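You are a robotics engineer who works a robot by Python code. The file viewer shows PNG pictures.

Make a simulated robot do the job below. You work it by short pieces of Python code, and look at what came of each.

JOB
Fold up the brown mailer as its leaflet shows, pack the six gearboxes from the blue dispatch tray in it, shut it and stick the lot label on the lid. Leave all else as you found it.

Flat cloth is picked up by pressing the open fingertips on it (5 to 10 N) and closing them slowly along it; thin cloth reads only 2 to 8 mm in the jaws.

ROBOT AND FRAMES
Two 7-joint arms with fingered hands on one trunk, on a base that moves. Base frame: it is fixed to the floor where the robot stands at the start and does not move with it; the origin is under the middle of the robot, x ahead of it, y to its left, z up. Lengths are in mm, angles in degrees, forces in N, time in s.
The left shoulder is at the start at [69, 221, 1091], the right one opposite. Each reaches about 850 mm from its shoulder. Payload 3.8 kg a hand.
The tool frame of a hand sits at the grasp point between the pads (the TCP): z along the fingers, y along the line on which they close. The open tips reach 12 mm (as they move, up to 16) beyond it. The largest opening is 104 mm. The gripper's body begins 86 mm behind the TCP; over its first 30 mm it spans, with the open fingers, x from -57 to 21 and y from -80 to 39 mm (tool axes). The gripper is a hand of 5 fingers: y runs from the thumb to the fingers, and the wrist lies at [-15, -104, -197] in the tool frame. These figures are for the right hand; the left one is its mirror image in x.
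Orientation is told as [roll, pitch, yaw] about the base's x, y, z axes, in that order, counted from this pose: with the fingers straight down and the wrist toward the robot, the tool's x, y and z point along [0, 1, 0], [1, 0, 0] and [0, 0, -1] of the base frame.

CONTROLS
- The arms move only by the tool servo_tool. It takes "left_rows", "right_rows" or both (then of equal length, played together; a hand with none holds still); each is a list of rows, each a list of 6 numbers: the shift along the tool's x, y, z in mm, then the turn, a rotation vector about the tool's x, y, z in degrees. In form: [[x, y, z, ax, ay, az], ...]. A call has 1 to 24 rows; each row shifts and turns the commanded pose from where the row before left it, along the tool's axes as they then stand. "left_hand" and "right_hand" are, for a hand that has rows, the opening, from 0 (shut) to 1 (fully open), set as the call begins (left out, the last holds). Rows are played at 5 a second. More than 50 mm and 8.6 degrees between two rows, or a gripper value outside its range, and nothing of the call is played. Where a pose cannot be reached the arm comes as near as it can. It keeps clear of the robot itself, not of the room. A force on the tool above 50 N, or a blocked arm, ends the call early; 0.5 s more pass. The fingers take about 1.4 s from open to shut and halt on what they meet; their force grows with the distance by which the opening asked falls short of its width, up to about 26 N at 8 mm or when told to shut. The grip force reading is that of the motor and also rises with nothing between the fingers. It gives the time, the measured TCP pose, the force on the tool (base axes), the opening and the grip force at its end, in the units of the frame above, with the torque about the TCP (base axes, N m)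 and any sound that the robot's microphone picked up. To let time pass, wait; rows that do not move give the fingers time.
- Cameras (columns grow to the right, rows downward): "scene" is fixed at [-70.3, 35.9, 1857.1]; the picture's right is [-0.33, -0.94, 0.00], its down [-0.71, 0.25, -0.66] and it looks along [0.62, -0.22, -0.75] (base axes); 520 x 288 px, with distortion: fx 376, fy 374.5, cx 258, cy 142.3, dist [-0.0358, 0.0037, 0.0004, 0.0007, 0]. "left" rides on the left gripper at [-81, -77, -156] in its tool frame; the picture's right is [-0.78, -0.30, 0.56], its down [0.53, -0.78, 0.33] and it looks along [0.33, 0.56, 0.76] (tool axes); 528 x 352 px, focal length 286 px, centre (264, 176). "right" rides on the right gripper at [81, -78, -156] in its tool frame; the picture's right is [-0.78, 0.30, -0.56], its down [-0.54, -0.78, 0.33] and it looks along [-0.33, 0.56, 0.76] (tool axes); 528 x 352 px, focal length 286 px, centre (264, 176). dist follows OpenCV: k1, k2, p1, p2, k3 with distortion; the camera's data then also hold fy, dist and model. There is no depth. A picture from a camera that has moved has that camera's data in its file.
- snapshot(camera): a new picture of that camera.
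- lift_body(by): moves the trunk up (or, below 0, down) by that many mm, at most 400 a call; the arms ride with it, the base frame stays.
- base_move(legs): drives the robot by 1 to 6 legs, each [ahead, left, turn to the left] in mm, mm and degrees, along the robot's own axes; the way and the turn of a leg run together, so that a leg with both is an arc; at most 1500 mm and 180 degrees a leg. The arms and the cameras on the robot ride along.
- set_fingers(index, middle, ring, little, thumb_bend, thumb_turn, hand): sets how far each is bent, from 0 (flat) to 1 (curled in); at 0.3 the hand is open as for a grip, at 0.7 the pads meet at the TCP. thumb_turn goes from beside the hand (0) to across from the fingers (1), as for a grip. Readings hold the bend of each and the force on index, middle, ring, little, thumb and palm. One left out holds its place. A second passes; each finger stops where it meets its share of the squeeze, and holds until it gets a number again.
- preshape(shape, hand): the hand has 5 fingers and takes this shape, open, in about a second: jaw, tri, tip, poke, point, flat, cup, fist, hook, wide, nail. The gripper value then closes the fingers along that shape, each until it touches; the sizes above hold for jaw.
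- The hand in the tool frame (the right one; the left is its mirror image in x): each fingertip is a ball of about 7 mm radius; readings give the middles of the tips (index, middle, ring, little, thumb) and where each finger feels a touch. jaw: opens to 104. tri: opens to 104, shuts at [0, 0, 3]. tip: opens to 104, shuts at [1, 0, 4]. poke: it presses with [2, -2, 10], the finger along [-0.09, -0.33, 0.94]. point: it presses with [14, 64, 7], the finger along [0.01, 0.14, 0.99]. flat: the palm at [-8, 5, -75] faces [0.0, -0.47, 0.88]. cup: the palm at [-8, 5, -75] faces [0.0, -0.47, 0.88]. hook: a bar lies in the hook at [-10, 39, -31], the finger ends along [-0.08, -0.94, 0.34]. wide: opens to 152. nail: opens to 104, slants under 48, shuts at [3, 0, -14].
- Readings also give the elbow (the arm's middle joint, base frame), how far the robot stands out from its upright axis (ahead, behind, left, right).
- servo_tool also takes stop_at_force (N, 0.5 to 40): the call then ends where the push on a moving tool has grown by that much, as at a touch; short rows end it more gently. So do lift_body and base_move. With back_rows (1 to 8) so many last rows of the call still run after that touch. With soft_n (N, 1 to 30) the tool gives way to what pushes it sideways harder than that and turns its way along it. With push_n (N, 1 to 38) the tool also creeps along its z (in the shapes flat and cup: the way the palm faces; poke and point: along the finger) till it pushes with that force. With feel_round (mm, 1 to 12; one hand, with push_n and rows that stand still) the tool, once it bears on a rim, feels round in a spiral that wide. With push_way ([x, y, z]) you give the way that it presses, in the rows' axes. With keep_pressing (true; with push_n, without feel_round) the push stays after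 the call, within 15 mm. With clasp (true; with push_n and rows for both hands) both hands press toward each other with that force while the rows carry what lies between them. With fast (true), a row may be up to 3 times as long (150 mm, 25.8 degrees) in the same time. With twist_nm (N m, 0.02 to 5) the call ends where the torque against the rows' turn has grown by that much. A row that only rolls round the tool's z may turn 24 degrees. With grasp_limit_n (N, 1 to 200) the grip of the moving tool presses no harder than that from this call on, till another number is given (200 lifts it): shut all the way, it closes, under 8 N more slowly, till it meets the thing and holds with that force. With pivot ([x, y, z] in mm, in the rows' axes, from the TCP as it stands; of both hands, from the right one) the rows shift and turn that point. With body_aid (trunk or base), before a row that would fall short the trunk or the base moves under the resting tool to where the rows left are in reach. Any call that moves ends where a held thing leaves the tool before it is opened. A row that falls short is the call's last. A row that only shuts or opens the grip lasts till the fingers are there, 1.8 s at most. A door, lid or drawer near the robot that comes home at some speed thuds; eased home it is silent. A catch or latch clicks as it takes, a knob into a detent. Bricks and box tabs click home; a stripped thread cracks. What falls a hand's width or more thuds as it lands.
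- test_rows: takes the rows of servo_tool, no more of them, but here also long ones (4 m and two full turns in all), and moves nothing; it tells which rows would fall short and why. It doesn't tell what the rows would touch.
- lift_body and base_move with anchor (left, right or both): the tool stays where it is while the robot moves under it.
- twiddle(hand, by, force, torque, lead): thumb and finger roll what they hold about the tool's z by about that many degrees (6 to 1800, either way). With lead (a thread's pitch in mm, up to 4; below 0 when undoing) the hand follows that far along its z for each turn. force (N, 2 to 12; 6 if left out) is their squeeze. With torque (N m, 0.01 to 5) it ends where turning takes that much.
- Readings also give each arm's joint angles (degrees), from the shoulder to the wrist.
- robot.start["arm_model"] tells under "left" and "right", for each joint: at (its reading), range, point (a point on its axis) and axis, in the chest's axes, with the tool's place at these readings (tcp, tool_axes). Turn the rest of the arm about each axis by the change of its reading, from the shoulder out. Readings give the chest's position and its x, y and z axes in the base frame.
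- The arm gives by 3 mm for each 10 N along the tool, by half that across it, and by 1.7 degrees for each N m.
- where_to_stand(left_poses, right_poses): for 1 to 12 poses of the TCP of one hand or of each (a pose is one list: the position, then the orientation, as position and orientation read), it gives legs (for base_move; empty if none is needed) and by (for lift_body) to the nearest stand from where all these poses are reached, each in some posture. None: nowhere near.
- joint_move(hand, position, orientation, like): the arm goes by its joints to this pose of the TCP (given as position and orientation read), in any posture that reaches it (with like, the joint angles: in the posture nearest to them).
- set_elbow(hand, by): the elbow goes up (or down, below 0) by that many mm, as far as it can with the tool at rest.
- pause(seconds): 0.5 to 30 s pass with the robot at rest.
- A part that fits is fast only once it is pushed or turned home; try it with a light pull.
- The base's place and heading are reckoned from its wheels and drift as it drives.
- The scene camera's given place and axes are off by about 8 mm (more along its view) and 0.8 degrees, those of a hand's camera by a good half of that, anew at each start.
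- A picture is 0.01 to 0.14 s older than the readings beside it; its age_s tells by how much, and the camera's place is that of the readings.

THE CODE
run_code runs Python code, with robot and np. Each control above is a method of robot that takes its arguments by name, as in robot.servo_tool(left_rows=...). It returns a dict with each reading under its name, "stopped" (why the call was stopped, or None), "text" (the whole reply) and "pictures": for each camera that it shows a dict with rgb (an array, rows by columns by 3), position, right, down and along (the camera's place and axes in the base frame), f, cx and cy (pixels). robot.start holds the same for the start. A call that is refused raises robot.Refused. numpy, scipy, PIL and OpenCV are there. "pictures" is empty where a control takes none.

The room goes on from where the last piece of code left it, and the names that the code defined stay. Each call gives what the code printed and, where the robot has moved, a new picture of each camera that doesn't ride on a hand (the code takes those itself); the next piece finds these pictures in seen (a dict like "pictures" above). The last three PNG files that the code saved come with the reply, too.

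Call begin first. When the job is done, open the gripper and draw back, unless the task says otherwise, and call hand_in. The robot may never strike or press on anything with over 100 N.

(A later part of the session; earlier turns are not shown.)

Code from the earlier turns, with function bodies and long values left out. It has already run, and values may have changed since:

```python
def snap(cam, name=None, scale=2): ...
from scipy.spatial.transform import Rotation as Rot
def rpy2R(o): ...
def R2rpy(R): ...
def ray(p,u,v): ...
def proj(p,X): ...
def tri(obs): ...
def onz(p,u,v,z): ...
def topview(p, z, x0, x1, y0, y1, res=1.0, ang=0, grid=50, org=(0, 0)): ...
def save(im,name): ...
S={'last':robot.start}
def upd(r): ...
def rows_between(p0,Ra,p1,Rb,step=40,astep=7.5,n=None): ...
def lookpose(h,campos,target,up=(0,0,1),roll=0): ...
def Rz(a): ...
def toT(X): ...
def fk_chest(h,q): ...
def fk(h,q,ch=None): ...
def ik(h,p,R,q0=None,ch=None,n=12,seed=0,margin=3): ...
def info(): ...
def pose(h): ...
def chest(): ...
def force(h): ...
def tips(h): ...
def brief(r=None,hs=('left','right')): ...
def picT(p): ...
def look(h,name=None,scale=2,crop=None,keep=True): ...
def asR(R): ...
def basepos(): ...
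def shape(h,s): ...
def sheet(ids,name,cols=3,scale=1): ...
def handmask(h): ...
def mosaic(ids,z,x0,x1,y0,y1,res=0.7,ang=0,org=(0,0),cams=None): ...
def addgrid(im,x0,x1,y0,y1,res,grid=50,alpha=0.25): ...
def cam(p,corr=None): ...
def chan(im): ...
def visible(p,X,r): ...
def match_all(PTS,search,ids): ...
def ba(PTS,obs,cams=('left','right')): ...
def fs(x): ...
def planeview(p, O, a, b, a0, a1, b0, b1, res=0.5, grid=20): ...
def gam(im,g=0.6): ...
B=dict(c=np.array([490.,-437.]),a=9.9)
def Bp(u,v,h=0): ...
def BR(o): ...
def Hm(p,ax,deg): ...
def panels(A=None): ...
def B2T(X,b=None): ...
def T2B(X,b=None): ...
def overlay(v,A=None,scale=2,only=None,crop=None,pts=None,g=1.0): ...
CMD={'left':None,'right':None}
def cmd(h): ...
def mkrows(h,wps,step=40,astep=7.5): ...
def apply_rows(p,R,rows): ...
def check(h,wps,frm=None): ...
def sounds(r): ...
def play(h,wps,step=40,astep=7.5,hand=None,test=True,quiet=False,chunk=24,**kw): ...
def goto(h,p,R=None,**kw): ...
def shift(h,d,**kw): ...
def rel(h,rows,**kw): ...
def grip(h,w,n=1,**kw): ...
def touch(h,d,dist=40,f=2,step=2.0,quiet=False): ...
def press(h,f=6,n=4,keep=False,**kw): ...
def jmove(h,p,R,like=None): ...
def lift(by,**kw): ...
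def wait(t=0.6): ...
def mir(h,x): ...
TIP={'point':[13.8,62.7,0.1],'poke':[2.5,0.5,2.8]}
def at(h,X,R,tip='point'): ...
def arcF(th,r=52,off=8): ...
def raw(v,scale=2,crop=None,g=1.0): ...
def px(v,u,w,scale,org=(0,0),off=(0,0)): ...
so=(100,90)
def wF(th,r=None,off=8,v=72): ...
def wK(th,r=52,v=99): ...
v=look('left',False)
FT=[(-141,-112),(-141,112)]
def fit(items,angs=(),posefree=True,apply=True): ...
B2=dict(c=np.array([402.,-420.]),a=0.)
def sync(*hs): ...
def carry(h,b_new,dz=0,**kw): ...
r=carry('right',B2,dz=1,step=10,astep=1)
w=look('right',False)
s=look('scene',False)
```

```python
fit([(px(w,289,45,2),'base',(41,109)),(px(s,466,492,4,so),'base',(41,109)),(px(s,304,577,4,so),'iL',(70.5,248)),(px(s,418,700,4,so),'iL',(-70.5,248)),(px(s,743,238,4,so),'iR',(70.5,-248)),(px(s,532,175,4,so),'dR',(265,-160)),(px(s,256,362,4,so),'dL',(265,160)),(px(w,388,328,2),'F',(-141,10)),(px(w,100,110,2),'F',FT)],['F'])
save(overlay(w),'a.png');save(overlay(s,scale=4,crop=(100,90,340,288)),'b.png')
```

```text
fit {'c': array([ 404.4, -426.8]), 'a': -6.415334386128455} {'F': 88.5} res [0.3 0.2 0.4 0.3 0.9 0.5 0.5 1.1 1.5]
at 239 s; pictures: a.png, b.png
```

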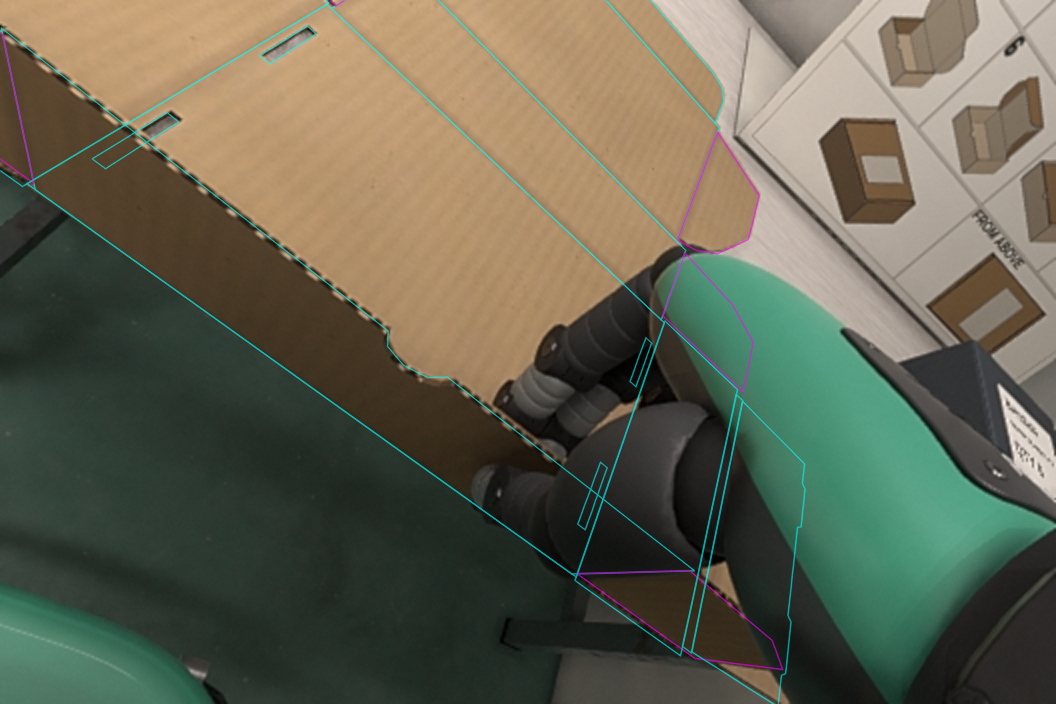

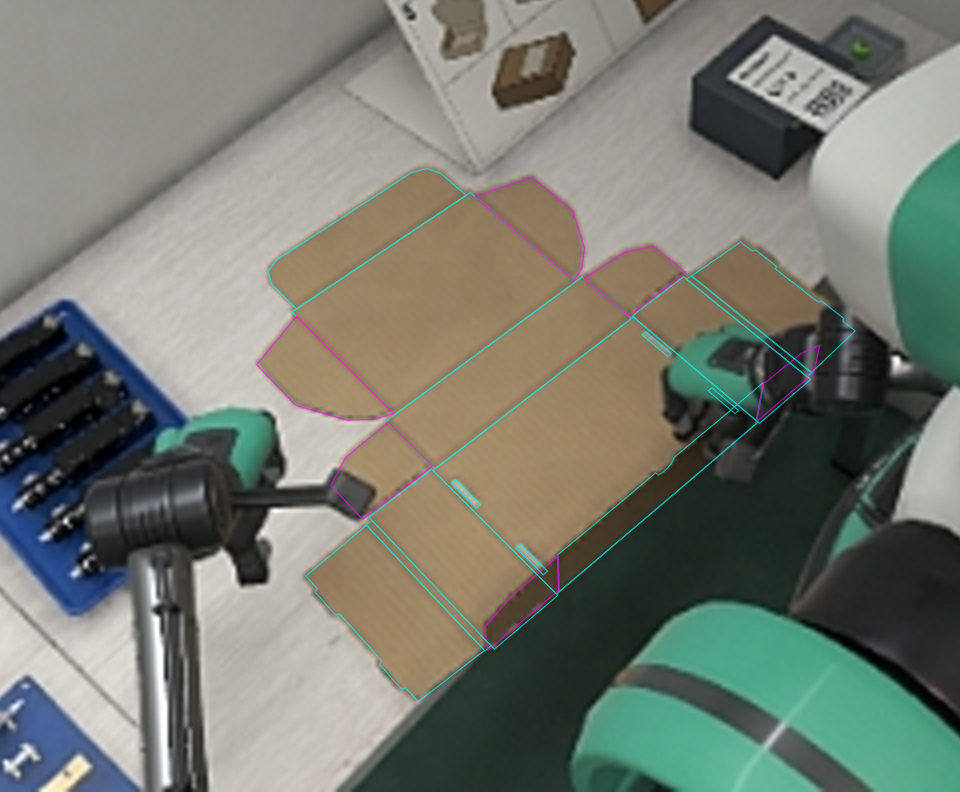

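```python
TIP['flat']=[12.3,96.2,-23.9]
shape('left','flat');wait();print(S['last']['left_fingertips'])
OL=[0,8,-90]
w0=at('left',Bp(228,190,90),BR(OL),'flat');w1=at('left',Bp(228,190,24),BR(OL),'flat')
def wB(ph,r=155,v=135):
    t=np.radians(ph);return at('left',Bp(76.5+r*np.cos(t),v,r*np.sin(t)),BR(OL),'flat')
print(check('left',[w0,w1]+[wB(t) for t in range(10,131,10)]))
r=play('left',[w0])
def rot_about(p,R,O,ax,deg):
    M=Rot.from_rotvec(np.array(ax,float)*np.radians(deg)).as_matrix();return (np.array(O)+M@(p-np.array(O)),M@R)
pR0,RR0=cmd('right')
r=play('right',[rot_about(pR0-[0,0,1],RR0,[362.5,0,781],[0,1,0],-a) for a in (3,6,9,12,15)],stop_at_force=12)
v=look('left',False);s=look('scene',False);save(overlay(v,g=.8),'a.png');save(overlay(s,scale=4,crop=(100,90,340,288)),'b.png')
```

```text
[[-12.5, 94.8, -24.1], [10.8, 105.9, -18.9], [31.7, 96.5, -24.3], [55.0, 75.3, -35.7], [-40.2, 56.9, -46.1]]
(False, 'left hand would fall short: row 1, 2, 3, 4, 5, 6, 7 (row 1: the arm is stretched; short by 53.0 mm and 13.0 degrees; another posture of the arm reaches the last pose; with body_aid the robot looks for a place from which the rows are in reach)\nleft fingertips at the last pose, as now bent (base frame): [[487.0, -38.0, 901.0], [513.0, -37.0, 895.0], [528.0, -21.0, 901.0], [540.0, 7.0, 916.0], [447.0, -19.0, 930.0]]')
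NOT MOVED left hand would fall short: row 1 (row 1: the arm is stretched; short by 53.0 mm and 13.0 degrees; the last pose is in reach with the trunk moved by -150.0 mm; with body_aid the robot looks for a place from which the rows are in reach)
left fingertips at the last pose, as now bent (base frame): [[691.0, 119.0, 873.0], [716.0, 120.0, 867.0], [732.0, 136.0, 873.0], [744.0, 164.0, 888.0], [651.0, 138.0, 901.0]]
Traceback (most recent call last):
  File "code50", line 9, in <module>
    r=play('left',[w0])
  File "code32", line 26, in play
    if not ok: print('NOT MOVED',t);raise RuntimeError('short')
                                    ^^^^^^^^^^^^^^^^^^^^^^^^^^^
RuntimeError: short
at 241 s; pictures: scene
```

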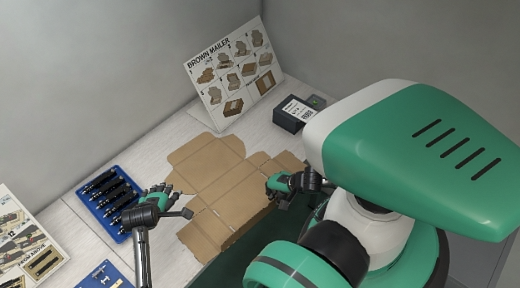

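```python
info();c0,Rc0=chest();print(c0,np.degrees(np.arcsin(Rc0[0,2])),basepos())
def chest_at(z,dx=0,dy=0):
    bp=basepos();x=np.interp(z,[1100,c0[2],1305],[28,c0[0]-6.7,-26]);a=np.interp(z,[1100,c0[2],1305],[11.9,np.degrees(np.arcsin(Rc0[0,2])),1.1])
    return np.array([bp[0]+x+dx,bp[1]+dy,z]),Rot.from_euler('y',a,degrees=True).as_matrix()
def best(h,w,ch=None,q0=None):
    s=ik(h,w[0],w[1],q0=np.array(q0 if q0 is not None else S['last'][h+'_joint angles'],float),ch=ch,n=1)
    return (round(s[0][0]),np.round(s[0][1]).astype(int).tolist()) if s else None
for z in (1200,1150,1100):
    ch=chest_at(z)
    for yaw in(-90,-75):
        OL=[0,8,yaw]
        print(z,yaw,[best('left',w,ch) for w in (at('left',Bp(228,135,24),BR(OL),'flat'),wB(90),wB(128))])
    print('  R',best('right',cmd('right'),ch),best('right',at('right',Bp(0,20,9),BR([0,-10,15]),[6,59,3]),ch))
```

```text
chest position [165.5, -284.8, 1254.5]
  trunk travel left (down, up) [-326.0, 130.0]
  stands out [581.0, 384.0, 509.0, 414.0]
  left_joint angles [31.7, 48.6, -37.2, 107.8, 61.2, -62.8, -7.6]
  right_joint angles [-20.4, 27.7, -25.4, 132.4, -10.3, -69.6, 39.7]
  left_elbow [74.9, 166.1, 1086.0]
  right_elbow [314.9, -597.0, 995.7]
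  robot x, y, heading [177.8, -275.0, 31.9]
[  -8.8 -329.3 1254.5] 2.6780525294919073 [   6.8 -327.4    0.2]
1200 -90 [None, (23, [59, 32, -45, 84, 81, -92, -58]), (29, [44, 45, -43, 108, 81, -86, -50])]
1200 -75 [None, (28, [52, 38, -42, 97, 76, -87, -39]), (25, [37, 51, -40, 119, 76, -79, -33])]
  R None (12, [-17, 27, -31, 132, -18, -59, 38])
1150 -90 [None, (17, [64, 32, -40, 89, 82, -98, -52]), (23, [49, 45, -38, 114, 84, -92, -45])]
1150 -75 [(34, [71, 11, -43, 39, 68, -79, -68]), (23, [58, 38, -39, 102, 79, -92, -34]), (20, [43, 52, -35, 124, 80, -85, -28])]
  R None None
1100 -90 [(9, [89, 0, -41, 11, 69, -86, -91]), (12, [70, 32, -38, 93, 85, -103, -47]), (18, [56, 45, -34, 117, 89, -97, -39])]
1100 -75 [(31, [73, 16, -43, 53, 70, -84, -60]), (17, [66, 38, -36, 105, 83, -98, -29]), (16, [50, 51, -30, 128, 85, -92, -22])]
  R None None
at 241 s; pictures: none, as the robot has not moved
```

```python
def chest_at(z,dx=0,dy=0,hd=0):
    bp=basepos();x=np.interp(z,[1100,1254.5,1305],[28,-15.6,-26]);a=np.interp(z,[1100,1254.5,1305],[11.9,2.7,1.1])
    return np.array([bp[0]+dx,bp[1]+dy,z])+Rz(hd)@[x,0,0],Rz(hd)@Rot.from_euler('y',a,degrees=True).as_matrix()
for z,hd in ((1200,-20),(1170,-20),(1200,-30),(1170,-15)):
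    ch=chest_at(z,hd=hd)
    for yaw in(-90,-80):
        OL=[0,8,yaw]
        print(z,hd,yaw,[best('left',w,ch) for w in (at('left',Bp(228,135,24),BR(OL),'flat'),wB(90),wB(128))])
    print('  R',best('right',cmd('right'),ch),best('right',at('right',Bp(0,20,9),BR([0,-10,15]),[6,59,3]),ch))
```

```text
1200 -20 -90 [(34, [59, 30, -35, 39, 75, -81, -85]), (32, [33, 63, -24, 105, 91, -83, -51]), (19, [28, 89, -38, 125, 101, -56, -49])]
1200 -20 -80 [(40, [50, 38, -35, 56, 76, -75, -69]), (32, [26, 70, -21, 112, 91, -75, -40]), (13, [-12, 53, 13, 131, 76, -84, -39])]
  R (13, [0, 17, -39, 131, -5, -81, 23]) (22, [-2, 18, -44, 122, -9, -59, 23])
1170 -20 -90 [(31, [59, 35, -35, 49, 76, -84, -79]), (29, [36, 64, -21, 107, 93, -86, -49]), (16, [-1, 59, 10, 128, 85, -88, -45])]
1170 -20 -80 [(37, [51, 41, -34, 63, 77, -78, -64]), (29, [28, 71, -17, 115, 93, -78, -37]), (10, [-8, 50, 17, 134, 78, -91, -36])]
  R (8, [2, 16, -39, 136, -6, -87, 22]) (17, [0, 17, -44, 127, -9, -65, 21])
1200 -30 -90 [(36, [43, 48, -28, 57, 82, -79, -79]), (22, [0, 56, 16, 112, 84, -93, -52]), (13, [-20, 40, 30, 131, 76, -96, -52])]
1200 -30 -80 [(43, [34, 53, -26, 69, 83, -72, -65]), (21, [-5, 50, 24, 119, 78, -94, -42]), (7, [-25, 34, 34, 137, 71, -95, -45])]
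  R (19, [5, 12, -45, 125, -3, -81, 18]) (28, [3, 13, -50, 116, -5, -59, 16])
1170 -15 -90 [(31, [65, 26, -37, 39, 73, -84, -84]), (24, [45, 55, -28, 103, 88, -91, -49]), (20, [25, 75, -24, 124, 95, -72, -45])]
1170 -15 -80 [(36, [57, 33, -37, 56, 74, -79, -67]), (30, [40, 60, -25, 111, 88, -85, -38]), (13, [30, 87, -33, 131, 96, -59, -34])]
  R (5, [-1, 19, -36, 139, -6, -87, 25]) (14, [-4, 20, -41, 130, -11, -65, 25])
at 241 s; pictures: none, as the robot has not moved
```

```python
r=goto('left',[480,-110,950],[0,0,-45],quiet=True)
r=upd(robot.base_move(legs=[[0,0,-20]],anchor='right'));brief();print(basepos())
r=lift(-55,anchor='both');sync()
w=look('right',False);s=look('scene',False);save(overlay(w),'a.png');save(overlay(s,scale=4,crop=(100,90,340,288)),'b.png')
```

```text
t=245.5 stop=None
 left: p=[ 525.3 -286.4  951.9] o=[  0.1   0.2 -65.8] F=[ 0.  -0.4 -0.5] w=0.1 g=0.0 ff=[0.0, 0.0, 0.0, 0.0, 0.1, 0.0] q=[ 29  58 -31 110  71 -63 -14]
 right: p=[ 322.  -469.9  822.3] o=[-0.6  0.1 -0.7] F=[-0.1 -0.8 -0.5] w=0.0 g=14.5 ff=[6.6, 5.3, 1.5, 0.0, 13.3, 0.0] q=[ -4  18 -40 121  -6 -71  26]
[   9.5 -328.   -20. ]
t=247.6 stop=None
 left: p=[ 524.  -286.2  951.6] o=[  0.1   0.2 -65.8] F=[-0.6  0.  -0.5] w=0.1 g=0.0 ff=[0.0, 0.0, 0.0, 0.0, 0.1, 0.1] q=[ 34  61 -27 115  75 -69 -10]
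 right: p=[ 321.7 -470.6  823.5] o=[-0.6  0.1 -0.7] F=[-0.1 -0.1 -0.8] w=0.0 g=14.0 ff=[6.8, 5.3, 1.3, 0.1, 13.3, 0.0] q=[ -1  17 -39 130  -6 -81  24]
at 248 s; pictures: scene, a.png, b.png
```

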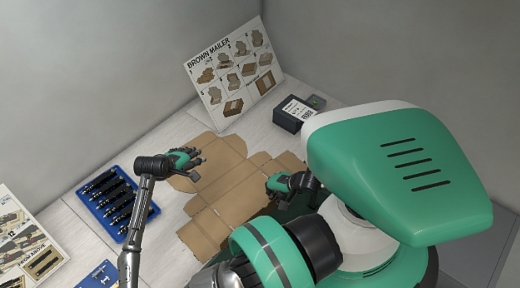

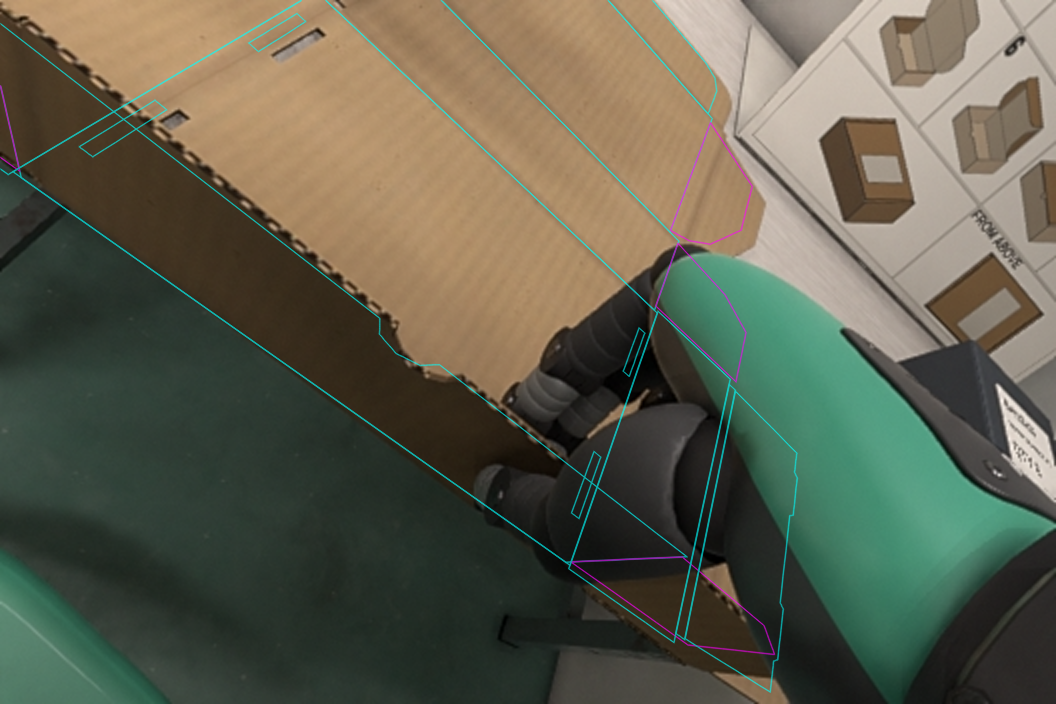

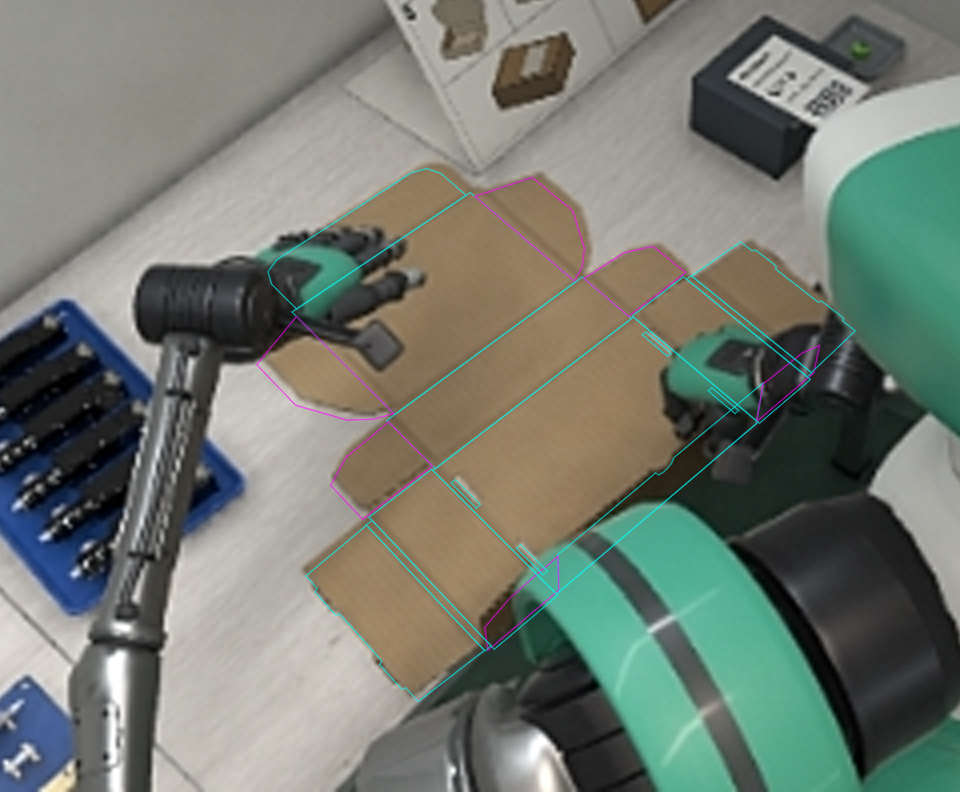

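```python
fit([(px(w,298,45,2),'base',(41,109)),(px(w,765,202,2),'dR',(265,-160)),(px(w,394,324,2),'F',(-141,10)),(px(w,458,378,2),'F',(-141,-10)),(px(w,100,82,2),'F',FT),(px(w,177,112,2),'base',(-25,111.5))],['F'])
OL=[0,8,-85]
w0=at('left',Bp(228,190,90),BR(OL),'flat');w1=at('left',Bp(228,190,24),BR(OL),'flat')
print(check('left',[w0,w1]+[wB(t) for t in range(10,131,10)]))
r=play('left',[w0])
pR0,RR0=cmd('right')
r=play('right',[rot_about(pR0-[0,0,1.5],RR0,[362.5,0,781],[0,1,0],-a) for a in (3,6,9,12,15)],stop_at_force=12)
v=look('left',False);s=look('scene',False);save(overlay(v,g=.8),'a.png');save(overlay(s,scale=4,crop=(100,90,340,288)),'b.png')
```

```text
fit {'c': array([ 402.6, -434.1]), 'a': -8.015149068594395} {'F': 90.2} res [0.4 1.3 2.  2.2 0.3 0.4]
(True, 'every row is in reach\nleft fingertips at the last pose, as now bent (base frame): [[497.0, -43.0, 901.0], [521.0, -39.0, 894.0], [535.0, -22.0, 900.0], [546.0, 7.0, 915.0], [453.0, -24.0, 929.0]]')
t=249.9 stop=None
 left: p=[ 672.5 -178.3  862.2] o=[ -0.1   8.  -93. ] F=[-0.6 -0.7  0.1] w=0.1 g=0.1 ff=[0.1, 0.1, 0.0, 0.1, 0.0, 0.0] q=[ 60  40 -37  49  80 -86 -78]
Traceback (most recent call last):
  File "code54", line 8, in <module>
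    r=play('right',[rot_about(pR0-[0,0,1.5],RR0,[362.5,0,781],[0,1,0],-a) for a in (3,6,9,12,15)],stop_at_force=12)
                    ^^^^^^^^^
NameError: name 'rot_about' is not defined
at 250 s; pictures: scene
```

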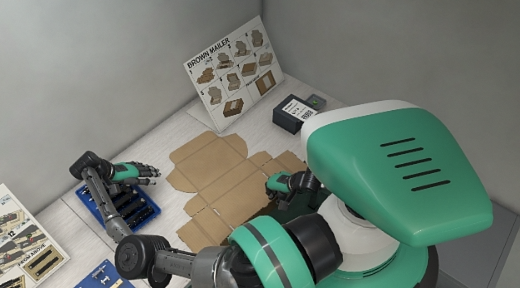

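```python
def rot_about(p,R,O,ax,deg):
    M=Rot.from_rotvec(np.array(ax,float)*np.radians(deg)).as_matrix();return (np.array(O)+M@(p-np.array(O)),M@R)
r=play('right',[rot_about(pR0-[0,0,1.5],RR0,[362.5,0,781],[0,1,0],-a) for a in (3,6,9,12,15)],stop_at_force=12)
v=look('left',False);s=look('scene',False);save(overlay(v,g=.8),'a.png');save(overlay(s,scale=4,crop=(100,90,340,288)),'b.png')
```

```text
t=251.5 stop=None
 right: p=[ 312.3 -470.2  809.5] o=[ -0.4 -15.   -0.5] F=[-0.   0.1  2.4] w=0.0 g=13.7 ff=[6.8, 6.4, 1.0, 0.1, 14.2, 0.1] q=[-13  26 -40 133 -20 -57  33]
at 251 s; pictures: scene, a.png, b.png
```

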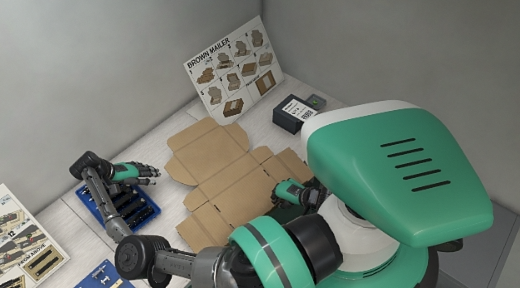

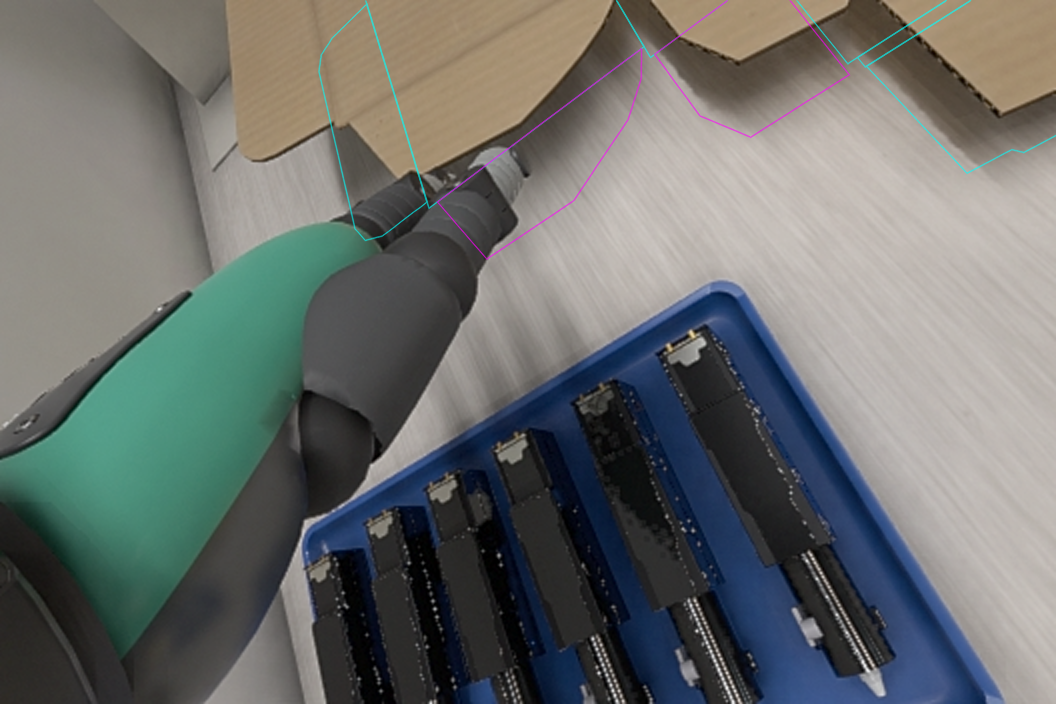

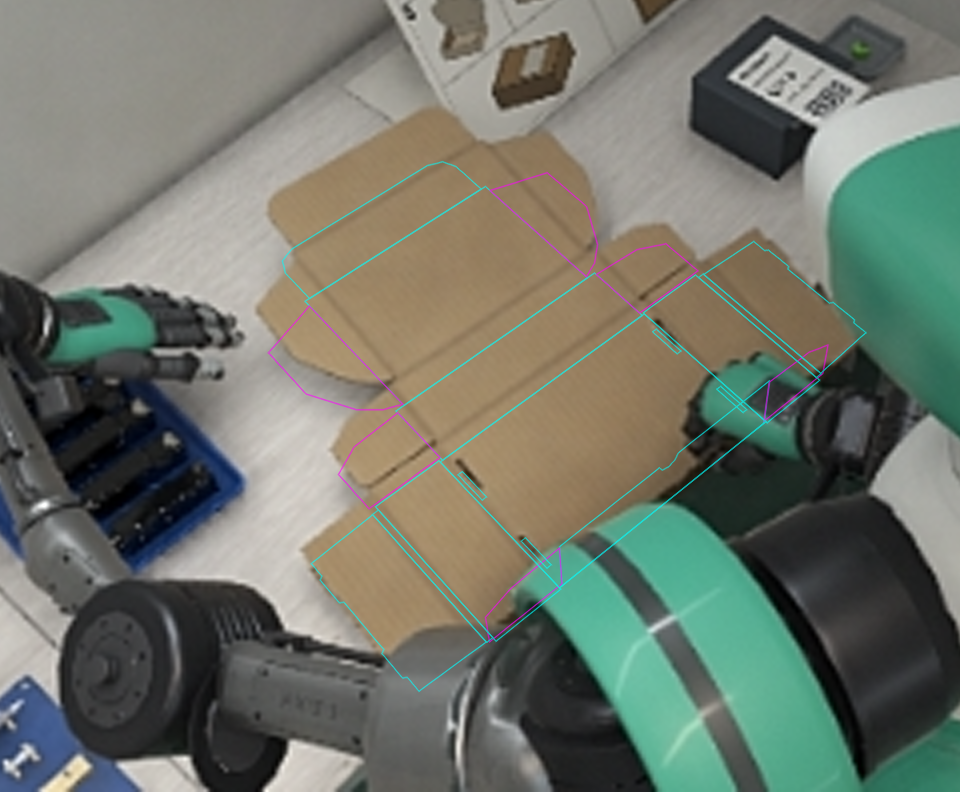

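```python
def tri2(*its):
    X,e=tri([(cam(v),uv[0],uv[1]) for v,uv in its]);return T2B(X),e
print(tri2(px(v,412,177,2),px(s,257,311,4,so)),tri2(px(v,521,124,2),px(s,287,353,4,so)))
r=play('left',[at('left',Bp(224,192,34),BR(OL),'flat')],step=12,stop_at_force=3)
v=look('left',False);save(raw(v,g=.8),'a.png');print(T2B(tips('left')))
```

```text
(array([246.9, 165.2,  83.5]), [0.8, 0.8]) (array([198.1, 169.5,  76.1]), [2.4, 2.4])
t=254.1 stop=None
 left: p=[ 668.1 -176.4  805.2] o=[  0.    8.1 -92.9] F=[ 0.4 -0.6  0.5] w=0.1 g=0.0 ff=[0.1, 0.1, 0.1, 0.0, 0.0, 0.0] q=[ 57  37 -37  42  80 -80 -84]
[[223.6 192.6  36.4]
 [247.3 186.1  28.3]
 [267.4 196.4  35. ]
 [288.8 217.8  49.2]
 [191.5 226.5  63.5]]
at 254 s; pictures: scene, a.png
```

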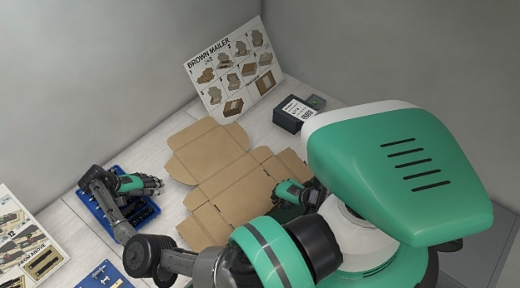

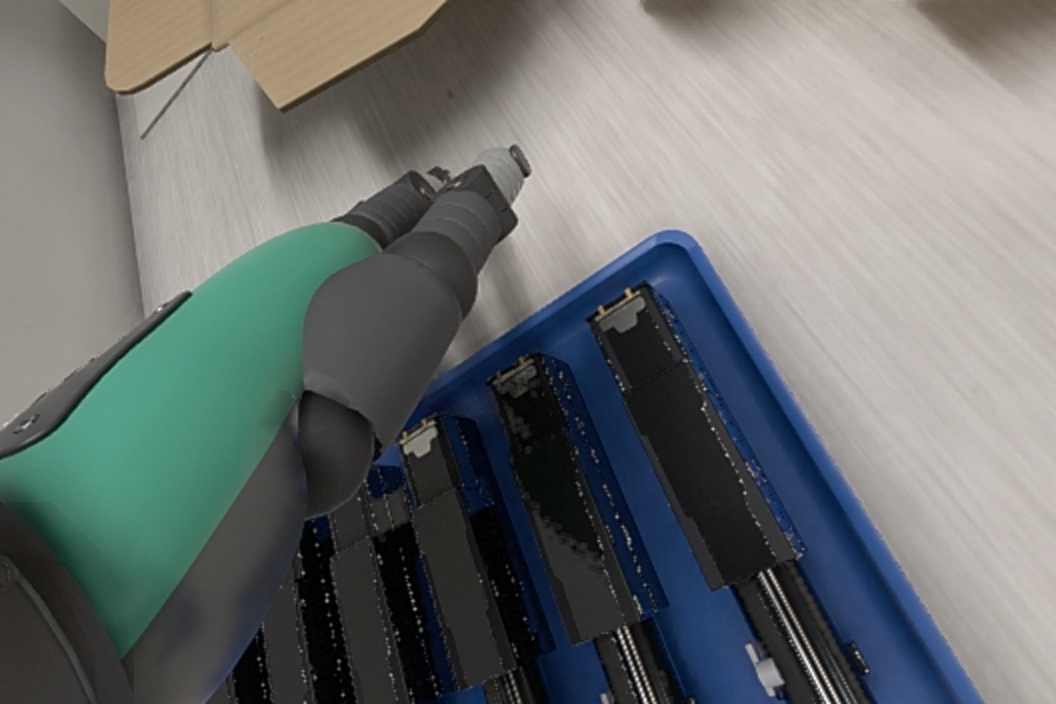

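```python
OL=[0,-5,-88]
r=play('left',[at('left',Bp(228,140,32),BR([0,6,-86]),'flat'),at('left',Bp(228,137,36),BR(OL),'flat')],step=12,stop_at_force=3)
r=play('right',[rot_about(pR0-[0,0,1.5],RR0,[362.5,0,781],[0,1,0],-a) for a in (12,9,6,4)],stop_at_force=12)
v=look('left',False);s=look('scene',False);save(overlay(v,dict(Bk=15),g=.8),'a.png');save(overlay(s,dict(Bk=15),scale=4,crop=(100,90,340,288)),'b.png');brief()
```

```text
t=257.4 stop=None
 left: p=[ 670.7 -238.4  784.4] o=[ -0.1  -5.  -95.9] F=[ 0.8  0.1 -0.1] w=0.1 g=0.0 ff=[0.1, 0.0, 0.0, 0.0, 0.0, 0.0] q=[  63   26  -34   20   87  -80 -100]
t=258.8 stop=None
 right: p=[ 318.6 -469.6  818.1] o=[-0.2 -3.8 -0.6] F=[-1.2  0.4 -0.7] w=0.0 g=13.9 ff=[7.6, 4.8, 0.6, 0.0, 13.5, 0.0] q=[ -4  20 -40 132  -9 -75  26]
t=258.8 stop=None
 left: p=[ 668.7 -239.   783.8] o=[  0.   -4.9 -95.8] F=[ 0.4  0.  -0.1] w=96.1 g=0.0 ff=[0.5, 0.0, 0.0, 0.1, 0.1, 0.0] q=[  64   26  -34   20   87  -80 -100]
 right: p=[ 318.6 -469.6  818.1] o=[-0.2 -3.8 -0.6] F=[-1.2  0.4 -0.7] w=0.0 g=13.9 ff=[7.6, 4.8, 0.6, 0.0, 13.5, 0.0] q=[ -4  20 -40 132  -9 -75  26]
at 259 s; pictures: scene, a.png, b.png
```

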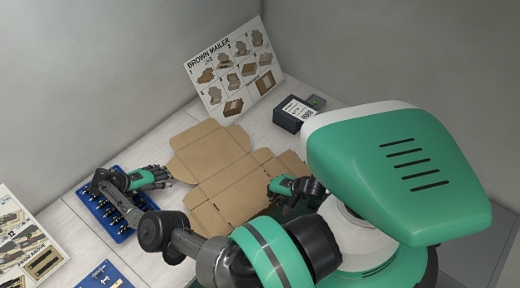

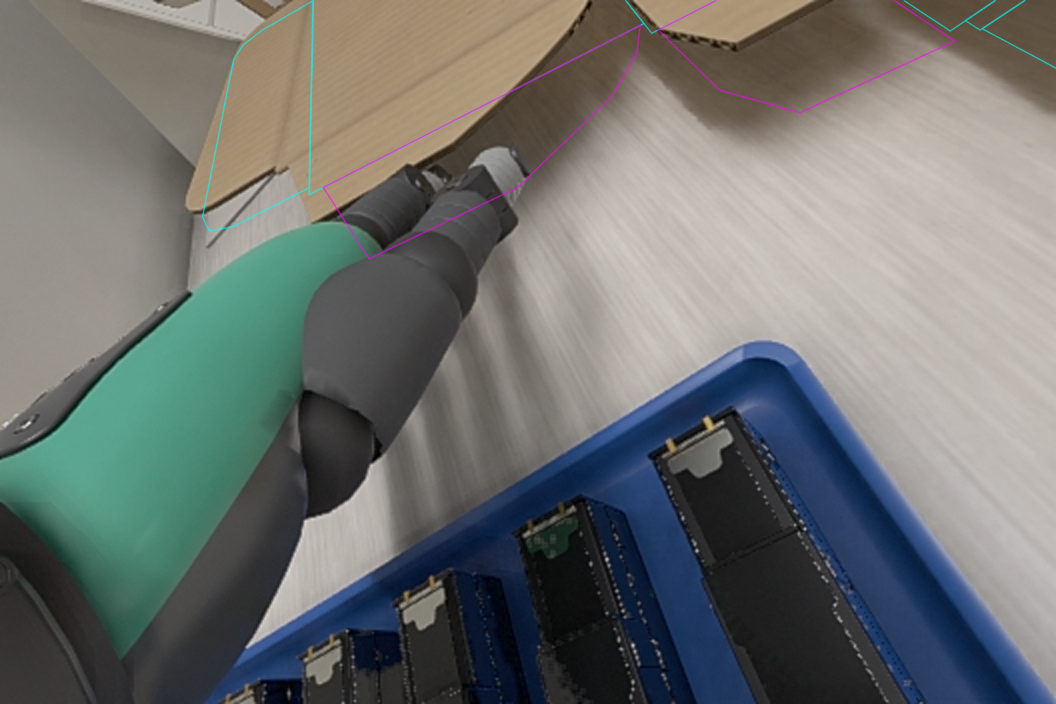

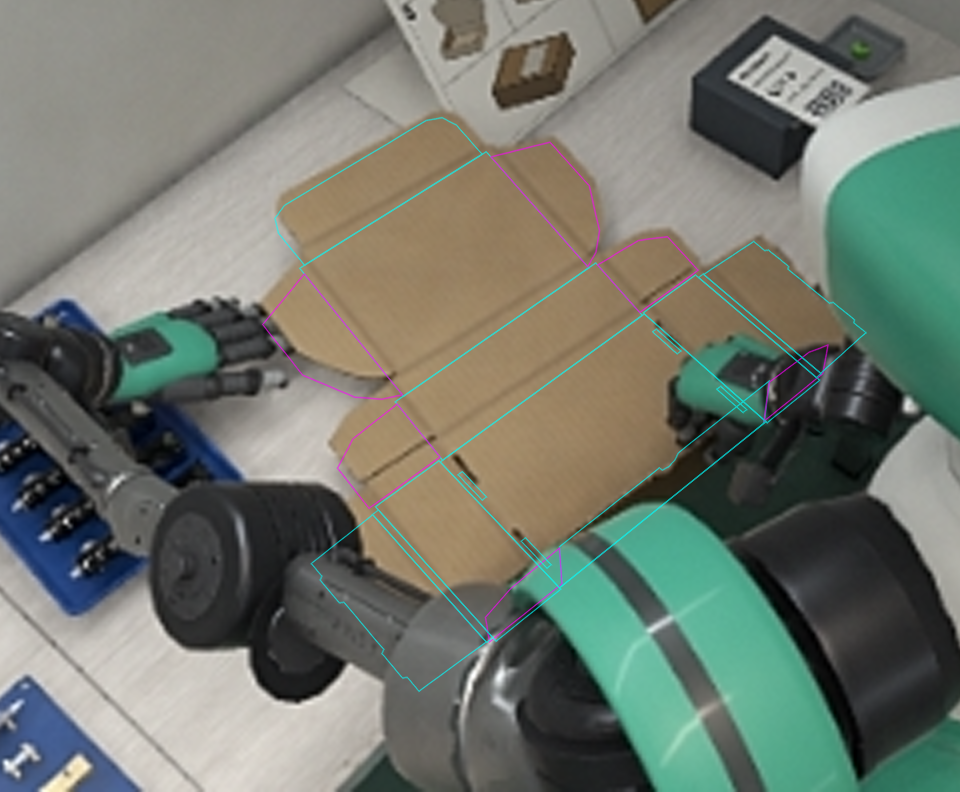

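```python
r=grip('right',0.3,4)
r=shift('right',[0,0,75],step=20,quiet=True)
r=grip('right',1.0,4)
r=upd(robot.set_fingers(thumb_turn=0.1,thumb_bend=0.6,hand='right'));wait();print(S['last']['right_fingertips'])
TIP['mid']=[-11,59,4]
r=play('right',[at('right',Bp(0,15,90),BR([0,-10,12]),'mid')])
brief()
w=look('right',False);s=look('scene',False);save(overlay(w,dict(Bk=15)),'a.png');save(overlay(s,dict(Bk=15),scale=4,crop=(100,90,340,288)),'b.png')
```

```text
[[6.6, 58.1, 2.2], [-11.1, 59.3, 3.3], [-26.8, 60.8, 0.1], [-43.4, 57.2, -19.2], [28.0, -22.6, 1.1]]
t=270.8 stop=None
 right: p=[ 343.3 -413.5  862.2] o=[-0.2 -9.8  4.1] F=[-0.4 -0.  -0.4] w=71.6 g=0.0 ff=[0.0, 0.1, 0.1, 0.0, 0.0, 0.0] q=[  2  13 -47 132 -13 -77  24]
t=270.8 stop=None
 left: p=[ 668.7 -239.1  783.7] o=[ -0.1  -4.9 -95.9] F=[-0.1 -0.  -0.6] w=0.0 g=0.0 ff=[0.0, 0.3, 0.0, 0.1, 0.0, 0.0] q=[  64   26  -34   20   87  -80 -100]
 right: p=[ 343.3 -413.5  862.2] o=[-0.2 -9.8  4.1] F=[-0.4 -0.  -0.4] w=71.6 g=0.0 ff=[0.0, 0.1, 0.1, 0.0, 0.0, 0.0] q=[  2  13 -47 132 -13 -77  24]
at 271 s; pictures: scene, a.png, b.png
```

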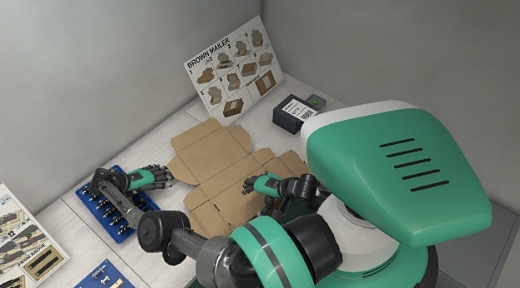

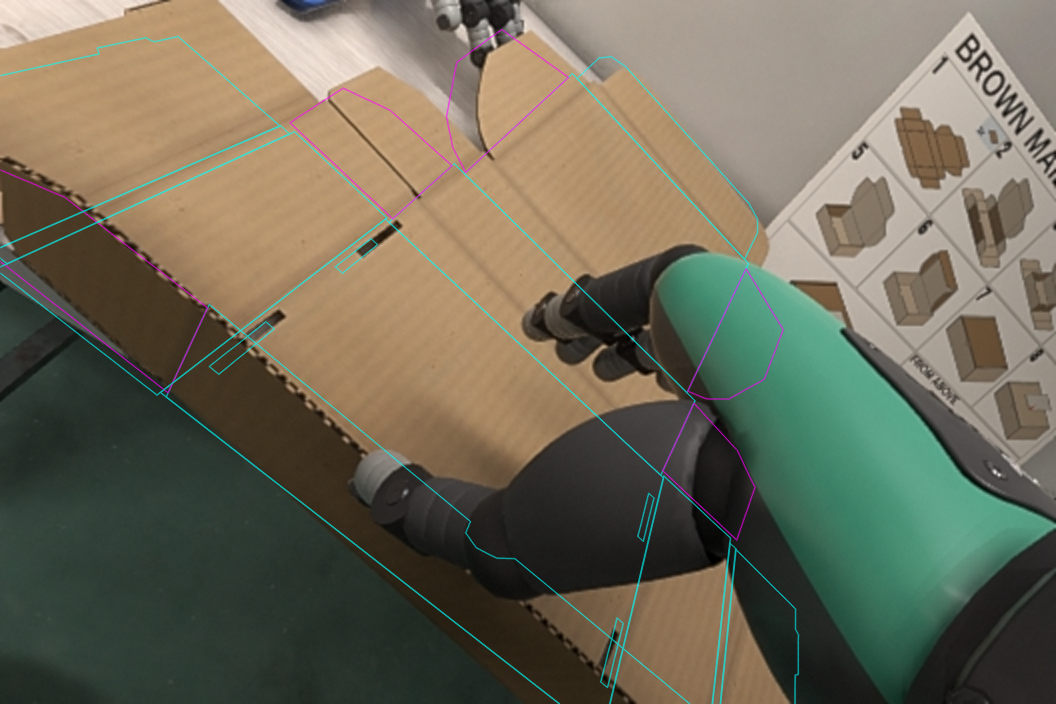

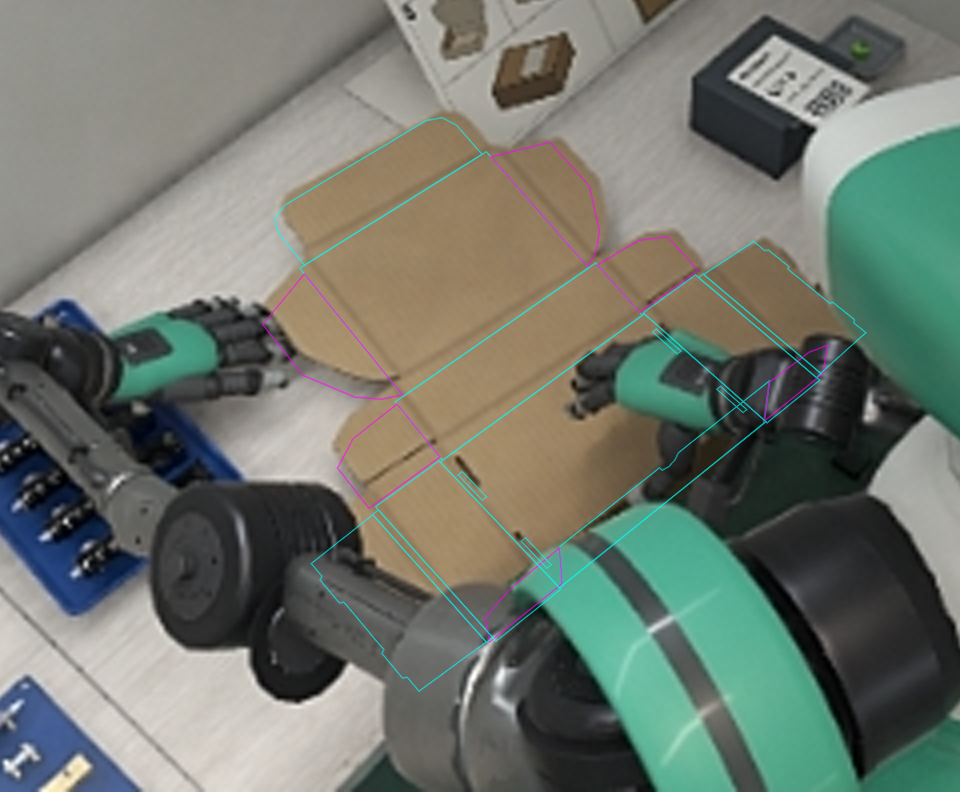

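```python
r=shift('right',[-10,0,35],quiet=True)
shape('right','flat');wait()
r=upd(robot.set_fingers(index=0.3,middle=0.3,ring=0.3,little=0.3,hand='right'));wait();print(S['last']['right_fingertips'],S['last']['right_bend'])
w=look('right',False);save(overlay(w,dict(Bk=15)),'a.png');print(T2B(tips('right')))
```

```text
[[6.6, 67.9, -0.6], [-11.4, 66.7, 5.3], [-27.9, 60.4, 0.3], [-47.3, 54.9, -18.4], [40.4, 57.6, -47.5]] [0.25, 0.25, 0.3, 0.31, 0.34, 0.17]
[[ -5.8  31.5 130.4]
 [ -2.2  13.9 124.4]
 [ -5.7  -3.7 128.2]
 [-10.1 -24.5 145.7]
 [-30.6  60.9 174.7]]
at 275 s; pictures: scene, a.png
```

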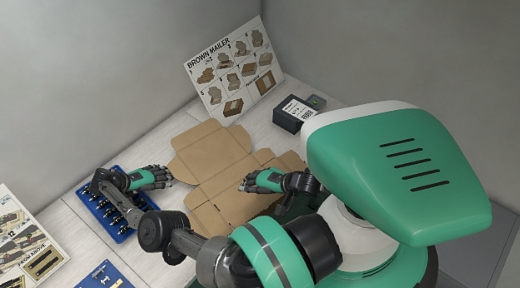

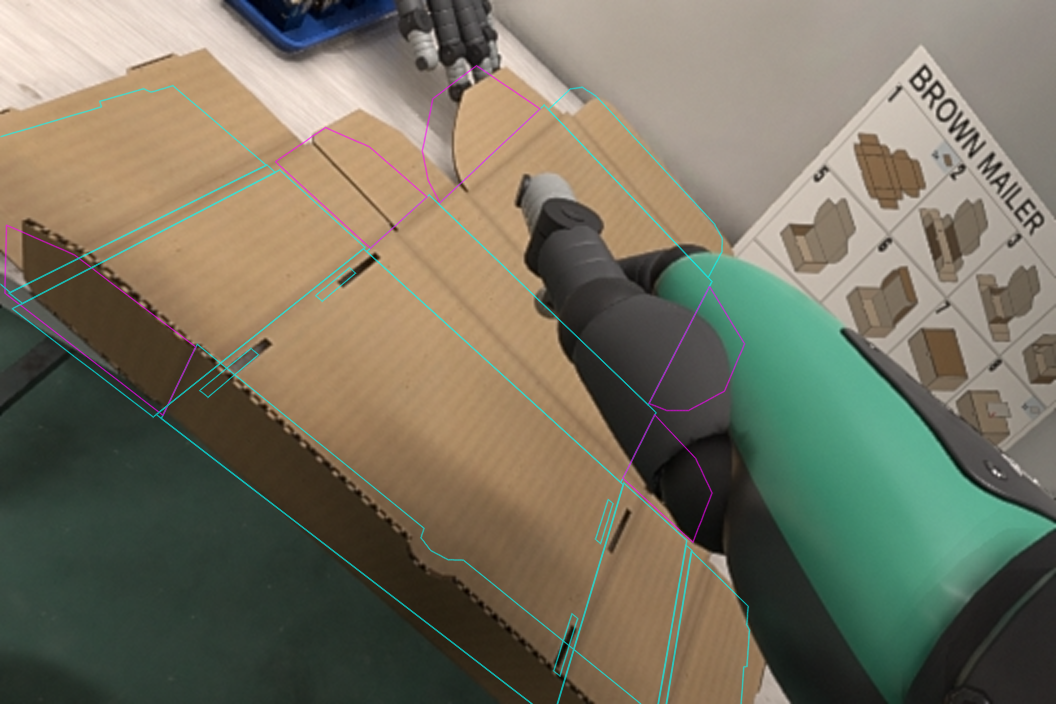

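```python
TIP['mid']=[-11.4,66.7,5.3]
r=play('right',[at('right',Bp(12,25,90),BR([0,3,8]),'mid'),at('right',Bp(12,25,34),BR([0,3,8]),'mid')],step=25)
r=touch('right',[0,0,-1],30,f=6,step=2)
r=press('right',22,n=6,keep=True);brief();print(T2B(tips('right')))
v=look('left',False);w=look('right',False);s=look('scene',False);save(np.hstack([overlay(v,dict(Bk=15,lid=8),1.5,g=.8),overlay(w,dict(Bk=15,lid=8),1.5)]),'a.png');save(overlay(s,dict(Bk=15,lid=8),scale=4,crop=(100,90,340,288)),'b.png')
```

```text
t=276.6 stop=None
 right: p=[ 351.3 -399.9  823.5] o=[ 0.2  3.2 -0.1] F=[ 0.3 -0.1  0. ] w=46.3 g=0.1 ff=[0.0, 0.0, 0.0, 0.0, 0.1, 0.0] q=[ 17  13 -55 120  -3 -88  38]
t=280.1 stop=stopped in row 15 (right hand): the force on the tool changed by as much as was asked; the commanded pose now lies on the row's line, as far along as the tool got
 right: p=[ 351.  -401.2  800.3] o=[ 0.1  2.5 -0.3] F=[ 1.1 -1.4  2.9] w=47.0 g=1.3 ff=[0.1, 3.1, 0.0, 0.0, 0.0, 0.0] q=[ 15  14 -56 118  -5 -84  39]
t=281.9 stop=None
 right: p=[ 353.6 -399.4  793.6] o=[-0.1  0.1 -0.4] F=[-3.6 -1.6 19. ] w=46.5 g=9.2 ff=[0.0, 18.9, 0.0, 0.0, 0.0, 0.1] q=[ 14  15 -56 117  -7 -80  40]
t=281.9 stop=None
 left: p=[ 667.9 -237.4  784.4] o=[ -0.1  -4.9 -95.8] F=[ 0.1  4.4 -0.9] w=95.8 g=0.1 ff=[3.6, 0.1, 0.1, 0.0, 0.0, 0.0] q=[  63   26  -34   20   87  -80 -100]
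 right: p=[ 353.6 -399.4  793.6] o=[-0.1  0.1 -0.4] F=[-3.6 -1.6 19. ] w=46.5 g=9.2 ff=[0.0, 18.9, 0.0, 0.0, 0.0, 0.1] q=[ 14  15 -56 117  -7 -80  40]
[[  0.8  40.9   9.1]
 [  6.2  25.1  10.4]
 [ 10.2   7.8  12.5]
 [  7.4 -12.1  31.2]
 [ -2.7  76.1  60. ]]
at 282 s; pictures: scene, a.png, b.png
```

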